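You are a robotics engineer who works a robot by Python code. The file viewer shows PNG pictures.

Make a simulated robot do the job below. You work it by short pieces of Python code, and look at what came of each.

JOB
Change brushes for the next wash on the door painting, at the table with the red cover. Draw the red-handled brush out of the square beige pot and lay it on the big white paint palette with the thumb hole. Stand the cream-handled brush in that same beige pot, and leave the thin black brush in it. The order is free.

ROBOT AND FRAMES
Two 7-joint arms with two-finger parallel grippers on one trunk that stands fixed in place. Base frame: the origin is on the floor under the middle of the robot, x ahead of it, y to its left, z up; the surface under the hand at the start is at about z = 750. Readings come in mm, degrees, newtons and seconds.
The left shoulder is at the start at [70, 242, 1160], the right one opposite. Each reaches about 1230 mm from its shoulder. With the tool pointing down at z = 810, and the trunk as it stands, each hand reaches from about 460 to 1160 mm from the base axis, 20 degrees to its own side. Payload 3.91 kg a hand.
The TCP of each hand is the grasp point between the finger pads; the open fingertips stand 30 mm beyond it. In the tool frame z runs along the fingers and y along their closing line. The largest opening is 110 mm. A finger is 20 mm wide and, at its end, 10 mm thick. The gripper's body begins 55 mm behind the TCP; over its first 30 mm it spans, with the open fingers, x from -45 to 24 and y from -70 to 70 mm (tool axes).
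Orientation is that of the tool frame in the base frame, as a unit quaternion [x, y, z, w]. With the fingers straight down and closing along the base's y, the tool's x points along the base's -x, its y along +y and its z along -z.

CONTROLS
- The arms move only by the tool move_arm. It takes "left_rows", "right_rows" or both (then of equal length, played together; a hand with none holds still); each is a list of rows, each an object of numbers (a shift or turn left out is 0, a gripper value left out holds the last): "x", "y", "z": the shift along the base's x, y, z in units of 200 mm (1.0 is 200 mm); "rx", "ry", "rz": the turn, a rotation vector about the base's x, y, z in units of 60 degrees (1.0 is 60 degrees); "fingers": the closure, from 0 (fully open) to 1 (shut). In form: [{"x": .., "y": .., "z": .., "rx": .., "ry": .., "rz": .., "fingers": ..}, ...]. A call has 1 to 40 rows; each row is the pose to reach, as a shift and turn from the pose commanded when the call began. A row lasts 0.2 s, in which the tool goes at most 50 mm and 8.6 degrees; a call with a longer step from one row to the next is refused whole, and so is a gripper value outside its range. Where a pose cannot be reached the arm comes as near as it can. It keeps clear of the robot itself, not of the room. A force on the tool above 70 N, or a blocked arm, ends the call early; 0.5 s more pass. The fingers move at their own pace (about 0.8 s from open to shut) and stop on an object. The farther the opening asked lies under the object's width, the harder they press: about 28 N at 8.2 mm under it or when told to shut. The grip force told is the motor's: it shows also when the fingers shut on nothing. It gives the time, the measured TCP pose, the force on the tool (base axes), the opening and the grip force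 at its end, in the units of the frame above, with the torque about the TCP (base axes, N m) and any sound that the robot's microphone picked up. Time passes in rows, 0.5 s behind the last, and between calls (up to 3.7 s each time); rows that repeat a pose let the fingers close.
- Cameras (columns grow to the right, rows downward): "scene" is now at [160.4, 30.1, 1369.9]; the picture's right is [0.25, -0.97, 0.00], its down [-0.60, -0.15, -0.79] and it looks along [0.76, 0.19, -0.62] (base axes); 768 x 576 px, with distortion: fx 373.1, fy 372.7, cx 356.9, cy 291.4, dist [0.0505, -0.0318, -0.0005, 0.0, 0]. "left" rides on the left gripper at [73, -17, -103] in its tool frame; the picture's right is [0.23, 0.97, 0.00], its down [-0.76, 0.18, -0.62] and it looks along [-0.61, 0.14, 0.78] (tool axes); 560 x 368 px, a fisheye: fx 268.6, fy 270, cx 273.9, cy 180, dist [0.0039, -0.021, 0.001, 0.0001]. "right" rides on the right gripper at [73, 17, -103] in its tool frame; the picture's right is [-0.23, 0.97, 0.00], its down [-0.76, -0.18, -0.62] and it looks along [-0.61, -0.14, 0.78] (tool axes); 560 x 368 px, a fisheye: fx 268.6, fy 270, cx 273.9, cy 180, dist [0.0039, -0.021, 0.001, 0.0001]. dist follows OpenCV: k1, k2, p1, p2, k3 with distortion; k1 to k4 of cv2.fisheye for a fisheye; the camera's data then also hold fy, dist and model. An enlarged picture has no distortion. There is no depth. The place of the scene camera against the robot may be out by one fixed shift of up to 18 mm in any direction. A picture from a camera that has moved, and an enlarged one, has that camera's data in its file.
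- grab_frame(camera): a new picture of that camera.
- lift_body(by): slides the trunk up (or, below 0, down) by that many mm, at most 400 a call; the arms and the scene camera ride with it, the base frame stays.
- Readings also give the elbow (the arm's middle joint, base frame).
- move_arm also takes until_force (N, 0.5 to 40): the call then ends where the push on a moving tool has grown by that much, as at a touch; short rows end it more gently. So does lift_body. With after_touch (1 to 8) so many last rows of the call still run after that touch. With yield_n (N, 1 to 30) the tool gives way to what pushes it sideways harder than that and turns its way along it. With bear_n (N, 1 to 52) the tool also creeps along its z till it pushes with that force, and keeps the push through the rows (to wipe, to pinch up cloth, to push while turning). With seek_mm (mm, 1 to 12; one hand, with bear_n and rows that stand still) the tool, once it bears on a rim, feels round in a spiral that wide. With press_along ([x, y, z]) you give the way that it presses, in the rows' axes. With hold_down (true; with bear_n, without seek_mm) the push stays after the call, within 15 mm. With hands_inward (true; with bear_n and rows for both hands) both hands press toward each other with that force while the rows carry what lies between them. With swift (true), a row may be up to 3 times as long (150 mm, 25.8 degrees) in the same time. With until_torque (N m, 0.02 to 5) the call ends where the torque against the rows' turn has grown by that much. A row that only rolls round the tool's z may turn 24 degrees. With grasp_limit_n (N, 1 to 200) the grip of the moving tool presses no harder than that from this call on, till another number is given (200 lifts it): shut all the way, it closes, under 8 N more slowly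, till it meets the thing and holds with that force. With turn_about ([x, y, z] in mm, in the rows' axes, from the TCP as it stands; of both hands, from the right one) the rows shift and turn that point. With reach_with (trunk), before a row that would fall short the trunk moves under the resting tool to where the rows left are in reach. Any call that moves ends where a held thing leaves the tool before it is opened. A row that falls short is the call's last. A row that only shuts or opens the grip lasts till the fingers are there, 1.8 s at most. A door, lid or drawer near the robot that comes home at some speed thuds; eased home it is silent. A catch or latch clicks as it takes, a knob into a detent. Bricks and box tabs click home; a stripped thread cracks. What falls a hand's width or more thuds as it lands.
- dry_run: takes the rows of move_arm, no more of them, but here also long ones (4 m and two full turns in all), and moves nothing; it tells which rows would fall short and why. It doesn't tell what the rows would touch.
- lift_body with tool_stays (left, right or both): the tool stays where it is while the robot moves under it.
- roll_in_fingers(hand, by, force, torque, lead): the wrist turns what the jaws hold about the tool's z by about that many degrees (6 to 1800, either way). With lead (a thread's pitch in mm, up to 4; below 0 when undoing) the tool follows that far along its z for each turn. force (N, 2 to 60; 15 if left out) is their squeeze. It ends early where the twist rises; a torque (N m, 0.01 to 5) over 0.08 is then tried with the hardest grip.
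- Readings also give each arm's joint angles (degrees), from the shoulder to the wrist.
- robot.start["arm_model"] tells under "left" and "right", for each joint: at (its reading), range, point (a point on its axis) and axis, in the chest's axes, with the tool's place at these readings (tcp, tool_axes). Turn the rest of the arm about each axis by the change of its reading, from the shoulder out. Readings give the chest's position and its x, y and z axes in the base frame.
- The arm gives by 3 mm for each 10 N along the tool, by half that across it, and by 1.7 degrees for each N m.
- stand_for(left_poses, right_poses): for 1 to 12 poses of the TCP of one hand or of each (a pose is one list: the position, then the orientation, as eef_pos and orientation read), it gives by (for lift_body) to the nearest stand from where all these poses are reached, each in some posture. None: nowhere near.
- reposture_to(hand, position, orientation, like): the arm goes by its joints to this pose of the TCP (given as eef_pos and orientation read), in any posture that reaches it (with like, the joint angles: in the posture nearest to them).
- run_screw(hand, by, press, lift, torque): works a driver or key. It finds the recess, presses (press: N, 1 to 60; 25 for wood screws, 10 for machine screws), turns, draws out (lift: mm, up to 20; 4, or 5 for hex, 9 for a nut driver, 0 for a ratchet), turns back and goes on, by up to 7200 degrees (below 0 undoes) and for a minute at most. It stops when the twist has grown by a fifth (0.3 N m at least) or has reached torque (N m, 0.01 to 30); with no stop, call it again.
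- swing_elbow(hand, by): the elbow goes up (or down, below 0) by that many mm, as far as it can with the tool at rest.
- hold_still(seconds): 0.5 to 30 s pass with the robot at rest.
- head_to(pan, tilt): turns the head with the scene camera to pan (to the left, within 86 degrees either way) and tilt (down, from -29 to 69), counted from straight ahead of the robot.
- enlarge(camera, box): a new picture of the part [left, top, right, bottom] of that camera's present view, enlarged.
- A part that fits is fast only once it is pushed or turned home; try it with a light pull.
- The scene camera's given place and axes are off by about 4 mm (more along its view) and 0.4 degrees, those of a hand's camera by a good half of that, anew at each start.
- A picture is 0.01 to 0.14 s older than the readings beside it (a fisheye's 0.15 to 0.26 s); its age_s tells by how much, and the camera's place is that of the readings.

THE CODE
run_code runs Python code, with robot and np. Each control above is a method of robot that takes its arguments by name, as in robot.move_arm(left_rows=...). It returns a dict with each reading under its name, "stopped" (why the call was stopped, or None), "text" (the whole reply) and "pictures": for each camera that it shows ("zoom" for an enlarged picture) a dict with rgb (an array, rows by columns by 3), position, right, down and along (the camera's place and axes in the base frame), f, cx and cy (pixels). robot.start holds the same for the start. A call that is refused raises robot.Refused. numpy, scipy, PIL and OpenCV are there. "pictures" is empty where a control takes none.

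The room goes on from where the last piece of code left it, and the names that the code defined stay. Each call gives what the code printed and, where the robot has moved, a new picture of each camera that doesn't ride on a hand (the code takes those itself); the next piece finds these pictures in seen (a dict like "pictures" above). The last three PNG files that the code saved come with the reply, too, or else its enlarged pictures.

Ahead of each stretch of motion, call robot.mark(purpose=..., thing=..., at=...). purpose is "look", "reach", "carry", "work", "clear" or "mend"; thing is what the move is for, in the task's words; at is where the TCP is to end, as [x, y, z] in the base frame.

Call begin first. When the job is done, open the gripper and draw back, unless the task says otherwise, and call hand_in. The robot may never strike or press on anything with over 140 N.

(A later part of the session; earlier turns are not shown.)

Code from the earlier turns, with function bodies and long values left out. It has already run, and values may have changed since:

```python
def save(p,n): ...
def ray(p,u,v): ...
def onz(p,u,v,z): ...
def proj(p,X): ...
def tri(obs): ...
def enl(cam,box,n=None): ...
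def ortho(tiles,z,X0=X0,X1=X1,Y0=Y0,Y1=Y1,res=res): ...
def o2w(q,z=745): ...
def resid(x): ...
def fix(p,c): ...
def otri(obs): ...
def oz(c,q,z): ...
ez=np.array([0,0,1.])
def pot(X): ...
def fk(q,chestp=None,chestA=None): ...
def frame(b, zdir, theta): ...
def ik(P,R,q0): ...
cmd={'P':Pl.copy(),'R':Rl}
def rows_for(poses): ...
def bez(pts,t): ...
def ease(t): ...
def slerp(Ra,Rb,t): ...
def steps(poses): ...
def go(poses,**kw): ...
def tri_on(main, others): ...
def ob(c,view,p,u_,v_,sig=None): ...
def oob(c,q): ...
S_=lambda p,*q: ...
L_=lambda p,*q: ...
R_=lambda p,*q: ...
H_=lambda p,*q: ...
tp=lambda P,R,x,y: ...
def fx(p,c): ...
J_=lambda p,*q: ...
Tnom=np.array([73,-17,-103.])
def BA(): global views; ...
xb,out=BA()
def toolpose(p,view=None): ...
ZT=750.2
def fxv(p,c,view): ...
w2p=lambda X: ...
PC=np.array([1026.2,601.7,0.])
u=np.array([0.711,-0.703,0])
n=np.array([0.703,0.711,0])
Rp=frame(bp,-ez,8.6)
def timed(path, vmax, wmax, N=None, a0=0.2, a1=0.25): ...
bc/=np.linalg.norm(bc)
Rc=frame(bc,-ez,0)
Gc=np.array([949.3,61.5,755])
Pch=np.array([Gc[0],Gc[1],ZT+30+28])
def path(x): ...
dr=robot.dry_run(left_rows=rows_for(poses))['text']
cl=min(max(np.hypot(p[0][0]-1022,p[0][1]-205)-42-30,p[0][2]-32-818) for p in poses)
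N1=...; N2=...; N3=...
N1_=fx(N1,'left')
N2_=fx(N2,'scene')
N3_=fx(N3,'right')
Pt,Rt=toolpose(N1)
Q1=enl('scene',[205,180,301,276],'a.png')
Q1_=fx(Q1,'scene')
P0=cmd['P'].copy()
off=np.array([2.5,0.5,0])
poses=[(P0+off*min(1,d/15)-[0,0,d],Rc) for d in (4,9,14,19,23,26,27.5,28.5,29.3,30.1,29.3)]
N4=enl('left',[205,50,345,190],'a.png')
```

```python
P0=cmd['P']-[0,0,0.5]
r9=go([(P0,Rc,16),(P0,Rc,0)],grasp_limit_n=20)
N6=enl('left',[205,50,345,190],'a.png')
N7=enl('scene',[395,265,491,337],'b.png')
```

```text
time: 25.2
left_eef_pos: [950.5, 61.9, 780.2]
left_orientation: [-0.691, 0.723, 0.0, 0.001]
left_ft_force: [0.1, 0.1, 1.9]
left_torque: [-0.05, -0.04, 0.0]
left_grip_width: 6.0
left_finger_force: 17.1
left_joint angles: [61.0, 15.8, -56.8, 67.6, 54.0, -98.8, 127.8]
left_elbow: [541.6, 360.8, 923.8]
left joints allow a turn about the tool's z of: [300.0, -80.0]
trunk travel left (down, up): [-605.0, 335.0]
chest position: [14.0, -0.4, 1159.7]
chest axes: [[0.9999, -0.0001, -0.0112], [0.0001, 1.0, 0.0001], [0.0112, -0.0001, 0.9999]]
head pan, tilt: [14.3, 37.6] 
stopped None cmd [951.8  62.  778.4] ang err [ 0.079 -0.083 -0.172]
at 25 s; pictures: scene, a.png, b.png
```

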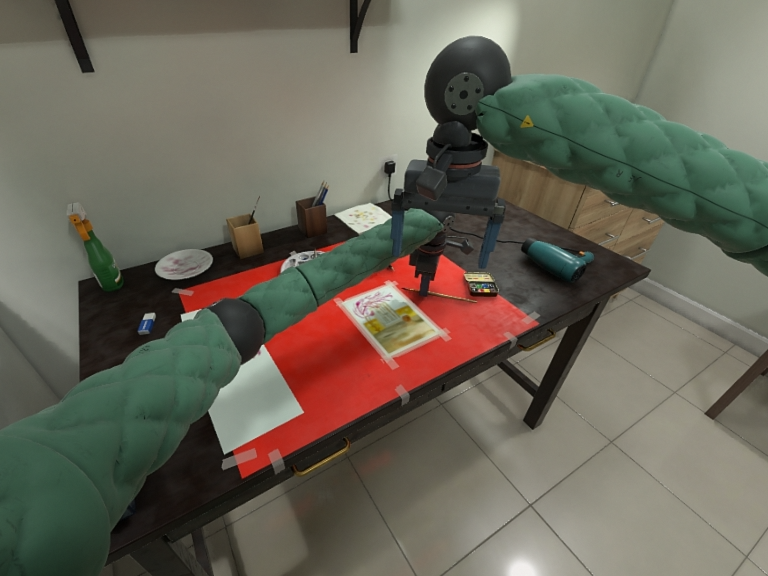

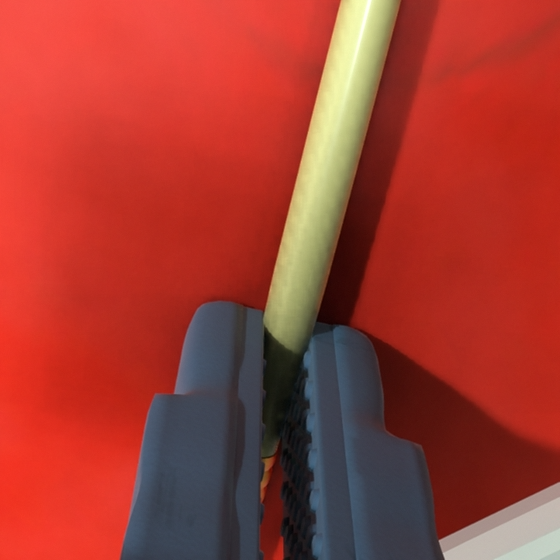

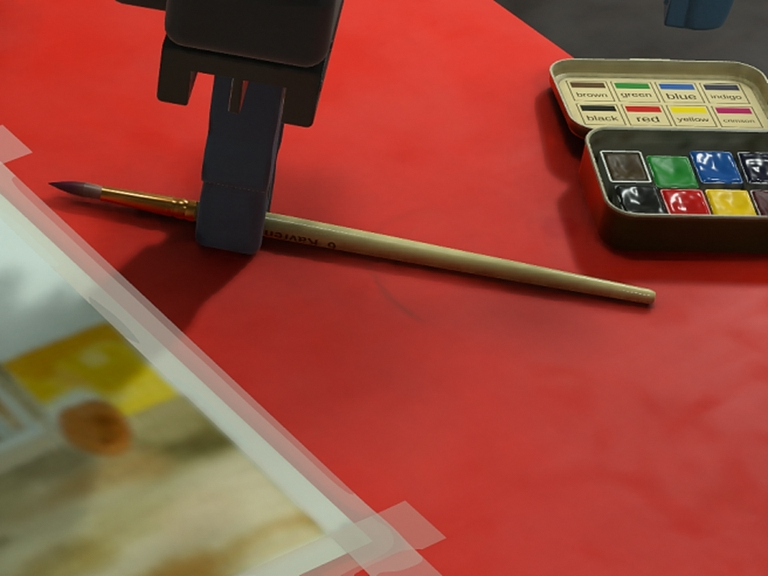

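```python
gt=np.array([0,0,25.5]);et=np.array([135,0,27.5]);tt_=np.array([-59,0,24.7])
bl=-np.sin(np.radians(27))*u+np.cos(np.radians(27))*ez+0.05*n
Rf=frame(bl,n,0)
pw=lambda a_,b_,c_:PC+a_*u+b_*n+c_*ez
Pf=pw(25,-20,756)-Rf.apply(et);Ph=pw(-2,-18,868)-Rf.apply(et)
P0=cmd['P'].copy()
def path(x):
    return bez([P0,P0+[0,0,170],Ph+[-60,-220,20],Ph+[0,0,55]-14*u,Ph],x),slerp(Rc,Rf,ease((x-.06)/.86))
poses=timed(path,44,8.4,a0=.2,a1=.25)
print(len(poses),steps(poses))
q=np.array(r9['left_joint angles'])
for P,R in poses+[(Pf,Rf)]:
    q,e=ik(P,R,q)
    print(P.round(),'end',(P+R.apply(et)).round(),pot(P+R.apply(et)).round(),'tip',pot(P+R.apply(tt_)).round(),'cam',(P+R.apply(Tnom)).round(),'elb',fk(q)[2][3].round())
print(q.round())
print(robot.dry_run(left_rows=rows_for(poses+[(Pf,Rf),(Pf-80*n+30*ez,Rf)]))['text'])
```

```text
25 (np.float64(38.22596448687189), np.float64(5.766433686627556))
[952.  62. 783.] end [946. -73. 756.] [ 417. -536.  756.] tip [ 287. -392.  758.] cam [966. -12. 886.] elb [545. 350. 924.]
[952.  63. 796.] end [946. -71. 769.] [ 416. -535.  769.] tip [ 286. -392.  771.] cam [965. -10. 899.] elb [547. 353. 929.]
[951.  69. 817.] end [945. -66. 790.] [ 412. -532.  790.] tip [ 281. -388.  792.] cam [965.  -5. 920.] elb [549. 359. 936.]
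[949.  83. 844.] end [943. -52. 815.] [ 400. -523.  815.] tip [ 270. -380.  820.] cam [962.   8. 946.] elb [550. 372. 946.]
[945. 107. 872.] end [940. -27. 839.] [ 380. -508.  839.] tip [ 251. -364.  849.] cam [956.  29. 972.] elb [549. 394. 957.]
[942. 136. 896.] end [936.   4. 856.] [ 356. -488.  856.] tip [ 228. -344.  877.] cam [947.  53. 992.] elb [545. 419. 968.]
[939. 167. 915.] end [934.  38. 867.] [ 331. -466.  867.] tip [ 205. -322.  900.] cam [ 939.   78. 1007.] elb [539. 444. 979.]
[936. 197. 931.] end [932.  72. 874.] [ 305. -443.  874.] tip [ 182. -301.  920.] cam [ 931.  103. 1016.] elb [532. 469. 990.]
[934. 228. 944.] end [931. 107. 879.] [ 280. -419.  879.] tip [ 159. -280.  938.] cam [ 922.  128. 1023.] elb [ 523.  493. 1000.]
[932. 258. 956.] end [931. 142. 882.] [ 256. -393.  882.] tip [ 137. -258.  955.] cam [ 915.  153. 1026.] elb [ 513.  516. 1009.]
[930. 289. 966.] end [933. 178. 884.] [ 231. -367.  884.] tip [ 115. -238.  971.] cam [ 908.  179. 1027.] elb [ 502.  538. 1019.]
[929. 319. 975.] end [935. 215. 885.] [ 207. -339.  885.] tip [  94. -217.  985.] cam [ 902.  205. 1026.] elb [ 489.  559. 1027.]
[928. 349. 983.] end [939. 252. 886.] [ 184. -310.  886.] tip [  74. -197.  999.] cam [ 897.  232. 1024.] elb [ 476.  579. 1035.]
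[928. 379. 990.] end [943. 289. 886.] [ 160. -280.  886.] tip [  53. -177. 1011.] cam [ 893.  260. 1020.] elb [ 461.  598. 1041.]
[928. 408. 997.] end [949. 327. 887.] [ 138. -250.  887.] tip [  34. -158. 1023.] cam [ 890.  288. 1014.] elb [ 447.  616. 1047.]
[ 929.  438. 1002.] end [955. 366. 888.] [ 115. -218.  888.] tip [  14. -139. 1033.] cam [ 888.  318. 1008.] elb [ 431.  632. 1052.]
[ 930.  468. 1007.] end [962. 405. 889.] [  93. -185.  889.] tip [  -5. -119. 1043.] cam [ 887.  348. 1001.] elb [ 416.  647. 1056.]
[ 932.  499. 1011.] end [970. 444. 890.] [  71. -152.  890.] tip [ -24. -100. 1051.] cam [888. 380. 993.] elb [ 401.  660. 1059.]
[ 935.  530. 1013.] end [979. 483. 892.] [  50. -117.  892.] tip [ -43.  -79. 1058.] cam [891. 414. 984.] elb [ 386.  672. 1061.]
[ 938.  558. 1014.] end [988. 519. 892.] [ 31. -86. 892.] tip [ -59.  -61. 1062.] cam [894. 445. 975.] elb [ 375.  680. 1062.]
[ 942.  582. 1013.] end [996. 548. 891.] [ 16. -59. 891.] tip [ -73.  -44. 1063.] cam [899. 471. 966.] elb [ 367.  686. 1062.]
[ 946.  601. 1009.] end [1003.  572.  888.] [  5. -37. 888.] tip [ -83.  -29. 1060.] cam [903. 493. 958.] elb [ 362.  689. 1062.]
[ 950.  615. 1002.] end [1009.  587.  880.] [ -2. -23. 880.] tip [ -90.  -16. 1053.] cam [908. 507. 949.] elb [ 360.  689. 1060.]
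[953. 619. 993.] end [1011.  591.  871.] [ -3. -18. 871.] tip [ -91.  -11. 1044.] cam [911. 511. 940.] elb [ 361.  688. 1057.]
[954. 619. 989.] end [1012.  590.  868.] [ -2. -18. 868.] tip [ -90.  -11. 1041.] cam [911. 511. 937.] elb [ 362.  687. 1056.]
[971. 599. 877.] end [1030.  570.  756.] [ 25. -20. 756.] tip [-63. -13. 929.] cam [929. 491. 825.] elb [ 388.  655. 1009.]
[ 64.  53. -80.  80. -16. -71. 130.]
every row is in reach
at 25 s; pictures: scene
```

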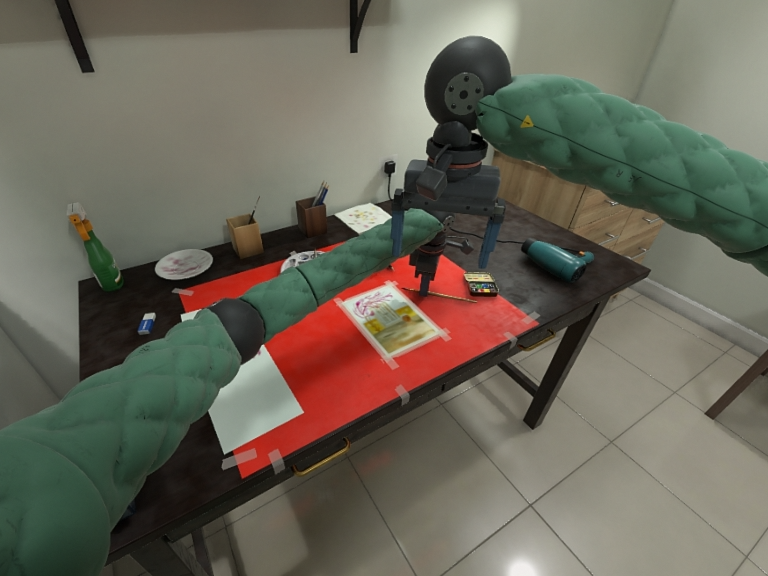

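```python
robot.mark(purpose='carry',thing='cream-handled brush',at=[float(v) for v in Pf])
r10=go(poses)
U0=robot.grab_frame(camera='left')['pictures']['left']
U1=enl('left',[100,0,480,150],'a.png')
U2=enl('scene',[160,120,320,280],'b.png')
U3=enl('right',[480,150,558,260],'c.png')
for p,c in((U1,'left'),(U2,'scene'),(U3,'right')): print(proj(fx(p,c),[Ph+Rf.apply(k) for k in(et,gt,tt_)]+[out[k][0] for k in('At','Bt','Dt')]).round())
```

```text
time: 31.4
left_eef_pos: [954.8, 618.0, 990.8]
left_orientation: [-0.419, 0.588, 0.105, 0.684]
left_ft_force: [0.5, -0.3, 0.5]
left_torque: [-0.03, 0.03, -0.01]
left_grip_width: 6.0
left_finger_force: 17.1
left_joint angles: [69.8, 60.0, -77.7, 89.8, -9.5, -73.2, 122.2]
left_elbow: [357.2, 693.7, 1065.6]
left joints allow a turn about the tool's z of: [320.0, -170.0]
trunk travel left (down, up): [-605.0, 335.0]
chest position: [10.8, 2.7, 1158.9]
chest axes: [[0.9999, -0.0001, -0.01], [0.0, 1.0, -0.0031], [0.01, 0.0031, 0.9999]]
head pan, tilt: [14.3, 37.6] 
stopped None cmd [953.586 619.042 989.363] ang err [0.284 0.109 0.164]
[[ 360.  -40.]
 [ 243.  395.]
 [ 225.  465.]
 [ 542.  -53.]
 [ 368. -792.]
 [ 392.   97.]]
[[390. 351.]
 [271. 215.]
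 [211. 146.]
 [360. 391.]
 [448. 370.]
 [334. 356.]]
[[377.  70.]
 [530. 106.]
 [642. 131.]
 [384.  49.]
 [339.  72.]
 [398.  63.]]
at 31 s; pictures: scene, a.png, b.png, c.png
```

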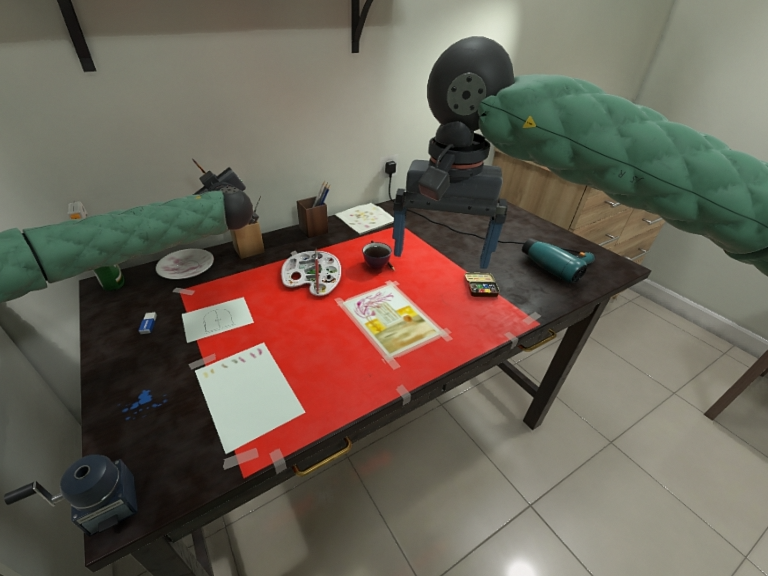

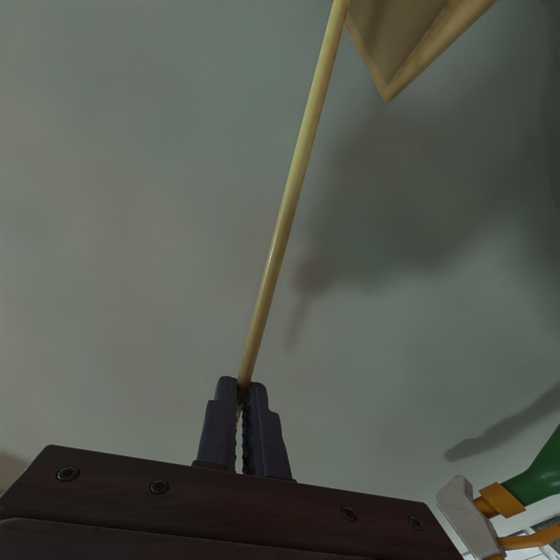

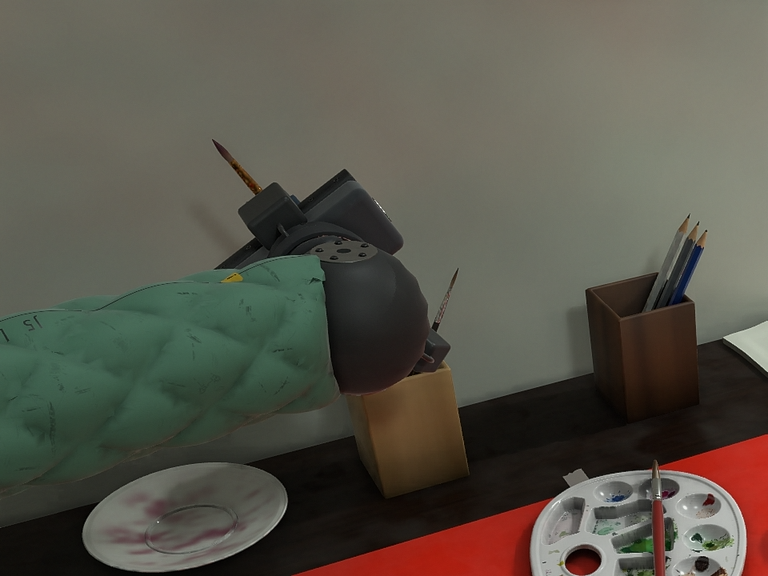

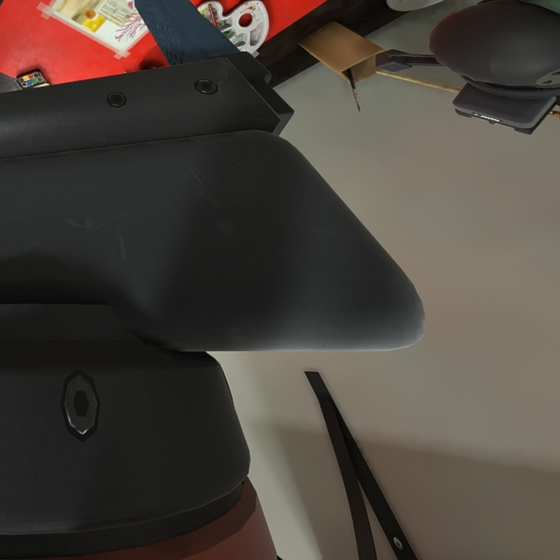

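```python
U4=enl('right',[495,170,540,235],'a.png')
U5=enl('left',[200,0,440,40],'b.png')
for p,c in((U4,'right'),(U5,'left')): print(proj(fx(p,c),[Ph+Rf.apply(k) for k in(et,gt,tt_)]+[out[k][0] for k in('At','Bt','Dt','btip')]).round())
```

```text
[[ 297.  236.]
 [ 964.  388.]
 [1450.  500.]
 [ 330.  143.]
 [ 135.  243.]
 [ 389.  205.]
 [ 232.  417.]]
[[  371.  -228.]
 [  160.   562.]
 [  126.   689.]
 [  702.  -251.]
 [  386. -1591.]
 [  430.    21.]
 [ -134.  -226.]]
at 31 s; pictures: a.png, b.png
```

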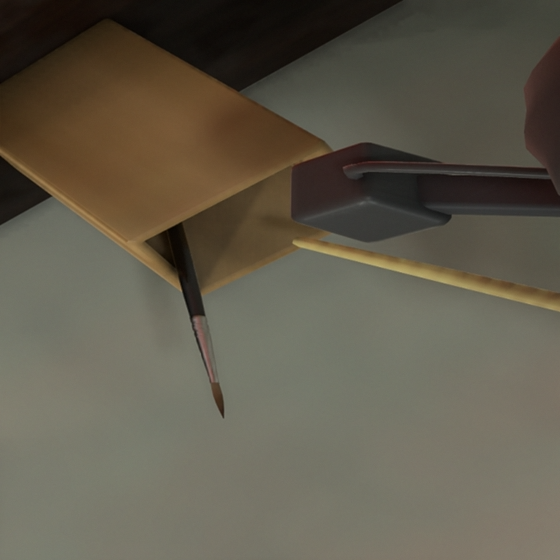

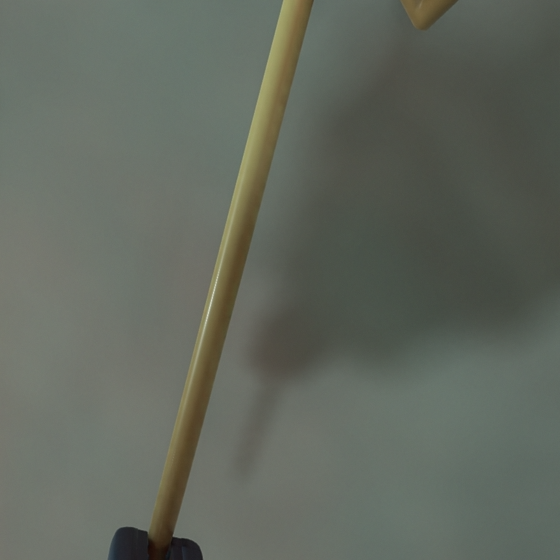

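```python
Pf2=Pf+1.0*ez-1.0*u
P0=cmd['P'].copy()
poses=timed(lambda x:(P0+(Pf2-P0)*x,Rf),16,8,a0=.2,a1=.5)
print(len(poses),steps(poses))
r11=go(poses)
V1=enl('left',[170,0,420,190],'a.png')
V2=enl('scene',[195,170,291,266],'b.png')
V3=enl('right',[495,170,540,235],'c.png')
for p,c in((V1,'left'),(V2,'scene'),(V3,'right')): print(proj(fx(p,c),[Pf2+Rf.apply(k) for k in(et,gt,tt_)]+[out[k][0] for k in('At','Bt','fBb','btip')]).round())
```

```text
11 (np.float64(15.89810870434422), np.float64(1.0727007128283345e-14))
time: 33.9
left_eef_pos: [970.7, 598.8, 880.5]
left_orientation: [-0.42, 0.588, 0.105, 0.683]
left_ft_force: [-0.3, -0.4, -0.3]
left_torque: [0.0, 0.01, 0.02]
left_grip_width: 6.0
left_finger_force: 16.7
left_joint angles: [64.3, 54.7, -79.9, 83.0, -15.3, -72.6, 129.9]
left_elbow: [378.0, 663.3, 1013.0]
left joints allow a turn about the tool's z of: [330.0, -160.0]
trunk travel left (down, up): [-605.0, 335.0]
chest position: [11.0, 2.5, 1158.4]
chest axes: [[0.9999, 0.0, -0.0102], [0.0, 1.0, -0.0029], [0.0102, 0.0029, 0.9999]]
head pan, tilt: [14.3, 37.6] 
stopped None cmd [970.666 599.342 878.363] ang err [0.157 0.165 0.243]
[[ 438. -377.]
 [ 227.  411.]
 [ 194.  537.]
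 [ 290.  368.]
 [  42.  153.]
 [ 490. -743.]
 [-108.  273.]]
[[472. 474.]
 [297. 283.]
 [210. 187.]
 [327. 353.]
 [474. 317.]
 [505. 494.]
 [487. 150.]]
[[  7. 119.]
 [432. 201.]
 [708. 254.]
 [330. 143.]
 [135. 243.]
 [-41. 113.]
 [232. 417.]]
at 34 s; pictures: scene, a.png, b.png, c.png
```

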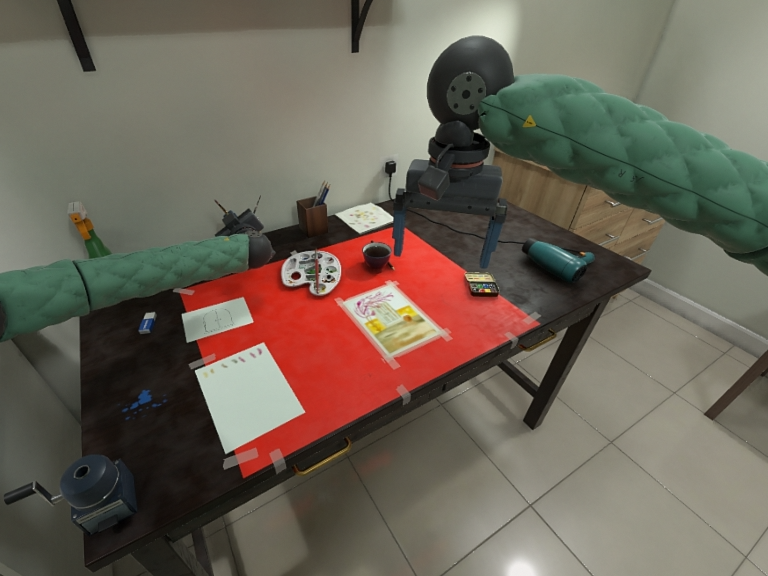

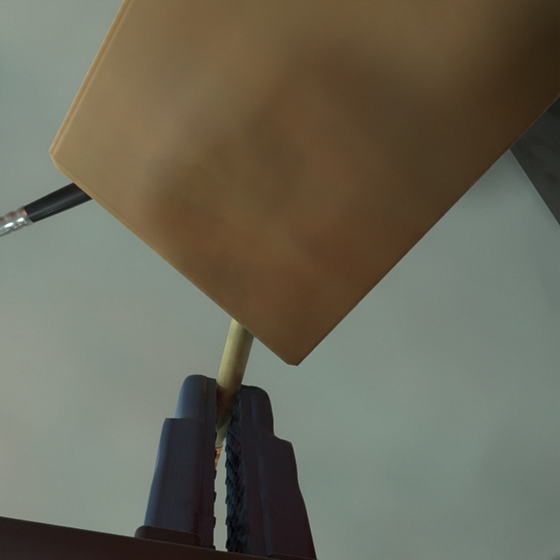

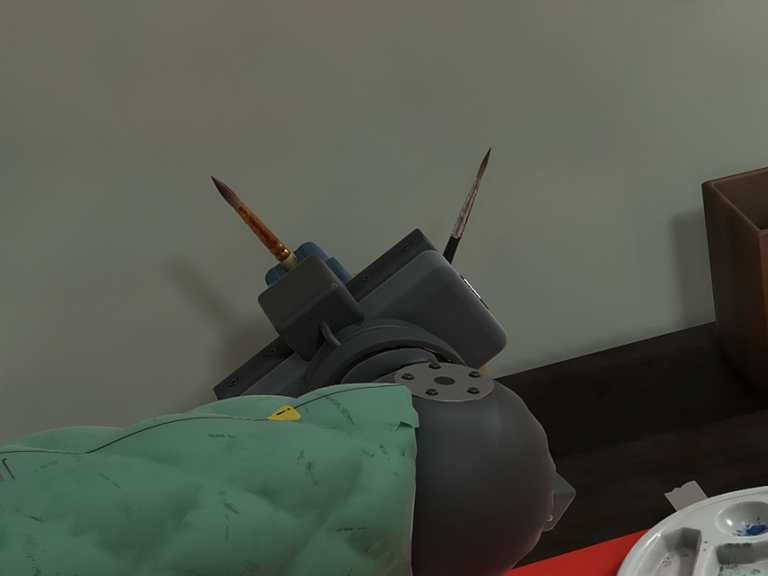

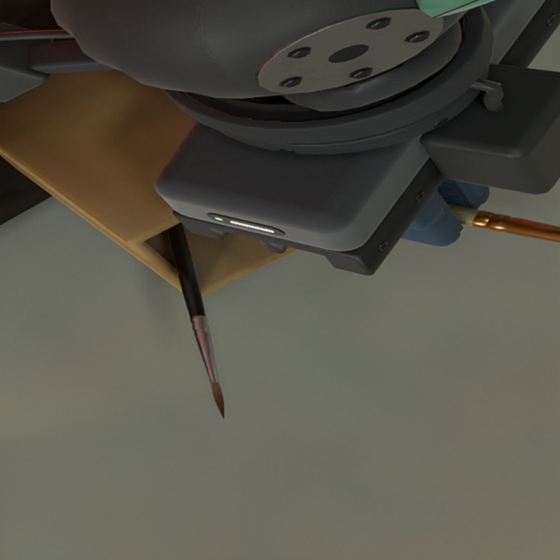

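```python
P0=cmd['P']-2*ez
Pend=P0-130*n+110*ez
robot.mark(purpose='clear',thing='cream-handled brush',at=[float(v) for v in Pend])
r12=go([(P0,Rf),(P0,Rf,14),(P0,Rf,22),(P0,Rf,30)])
V4=enl('left',[170,0,420,190],'a.png')
V5=enl('scene',[195,170,291,266],'b.png')
```

```text
time: 35.4
left_eef_pos: [971.1, 597.6, 878.5]
left_orientation: [-0.421, 0.589, 0.103, 0.682]
left_ft_force: [0.0, 0.3, 0.0]
left_mean force: [-0.04, 0.36, -0.09]
left_torque: [0.0, 0.02, 0.02]
left_grip_width: 30.2
left_finger_force: 0.0
left_joint angles: [64.2, 54.7, -79.8, 83.0, -15.1, -72.5, 129.8]
left_elbow: [382.1, 661.2, 1015.4]
left joints allow a turn about the tool's z of: [330.0, -160.0]
trunk travel left (down, up): [-605.0, 335.0]
chest position: [11.0, 2.5, 1158.4]
chest axes: [[0.9999, 0.0, -0.0102], [0.0, 1.0, -0.0029], [0.0102, 0.0029, 0.9999]]
head pan, tilt: [14.3, 37.6] 
stopped None cmd [970.666 599.342 876.363] ang err [-0.116  0.203  0.118]
at 35 s; pictures: scene, a.png, b.png
```

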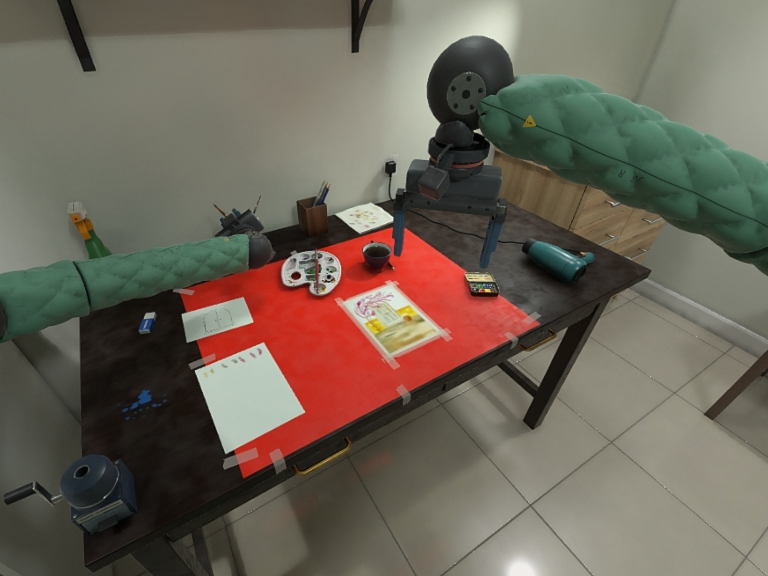

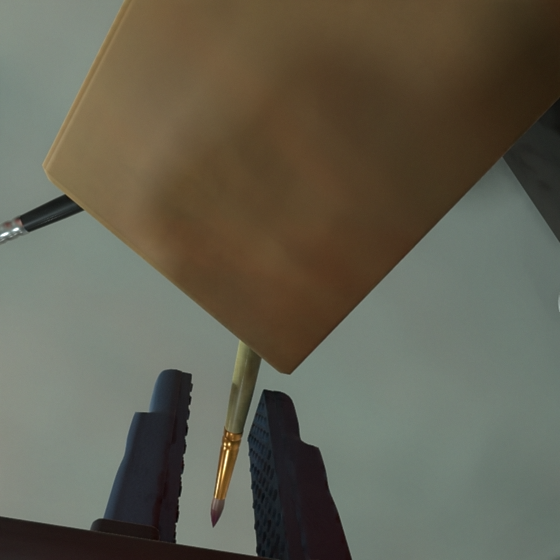

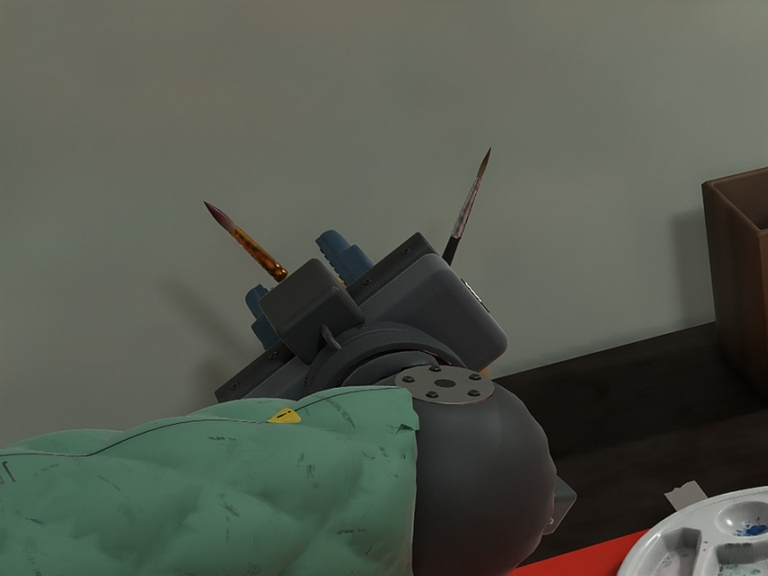

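```python
P0=cmd['P'].copy();Pend=P0-150*n-30*u+90*ez
robot.mark(purpose='clear',thing='cream-handled brush',at=[float(v) for v in Pend])
poses=timed(lambda x:(bez([P0,P0-80*n+5*ez,Pend],x),Rf,30+80*np.clip((x-.3)/.6,0,1)),34,8,a0=.35,a1=.3)
print(len(poses),steps(poses))
r13=go(poses)
W0=robot.grab_frame(camera='left')['pictures']['left']
W1=enl('left',[150,0,420,150],'a.png')
W2=enl('scene',[200,170,400,320],'b.png')
W3=enl('right',[400,110,540,240],'c.png')
```

```text
8 (np.float64(33.77726000287554), np.float64(0.0))
time: 37.6
left_eef_pos: [843.5, 512.0, 968.3]
left_orientation: [-0.423, 0.589, 0.102, 0.681]
left_ft_force: [-0.3, 0.1, -0.1]
left_torque: [0.0, 0.01, -0.01]
left_grip_width: 110.3
left_finger_force: 0.0
left_joint angles: [64.7, 62.8, -77.6, 109.1, -11.7, -89.8, 123.4]
left_elbow: [328.2, 705.7, 1048.8]
left joints allow a turn about the tool's z of: [320.0, -130.0]
trunk travel left (down, up): [-605.0, 335.0]
chest position: [10.3, 2.4, 1158.7]
chest axes: [[1.0, 0.0, -0.0096], [-0.0001, 1.0, -0.0029], [0.0096, 0.0029, 0.9999]]
head pan, tilt: [14.3, 37.6] 
stopped None cmd [843.886 513.782 966.363] ang err [-0.388  0.199  0.186]
at 38 s; pictures: scene, a.png, b.png, c.png
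```

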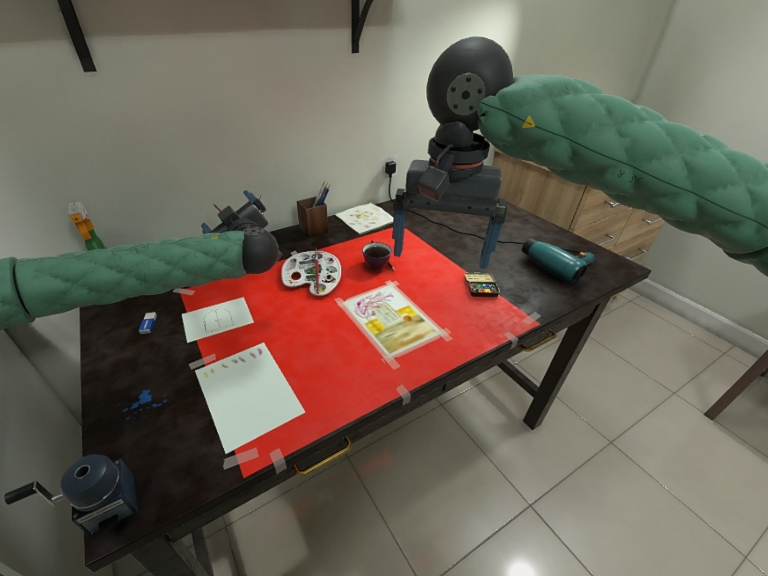

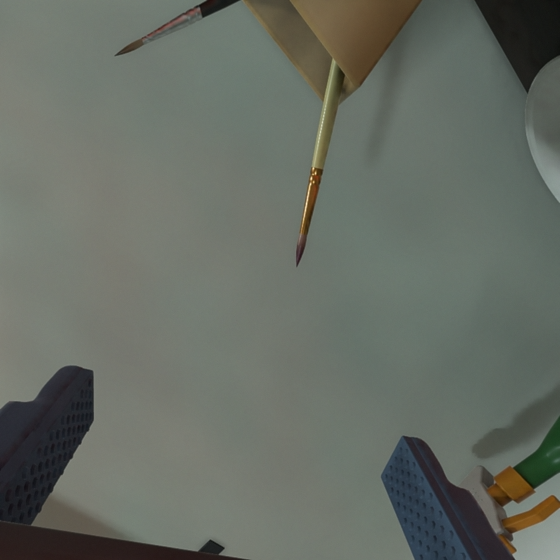

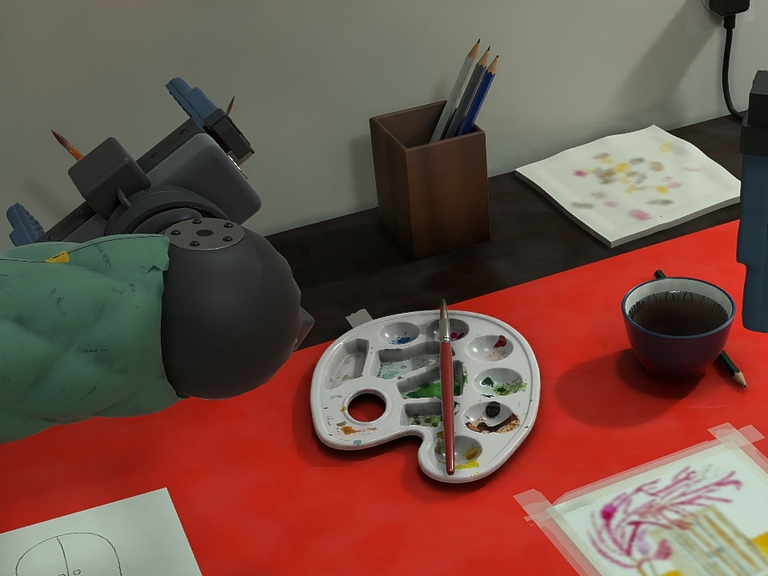

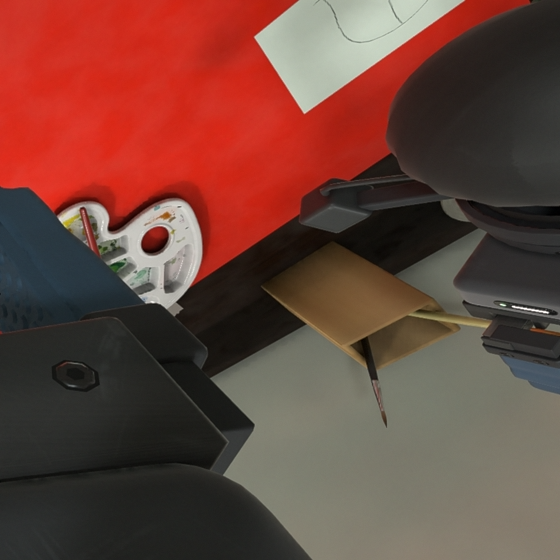

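Request:
hand_in()

```text
Handed in.
```

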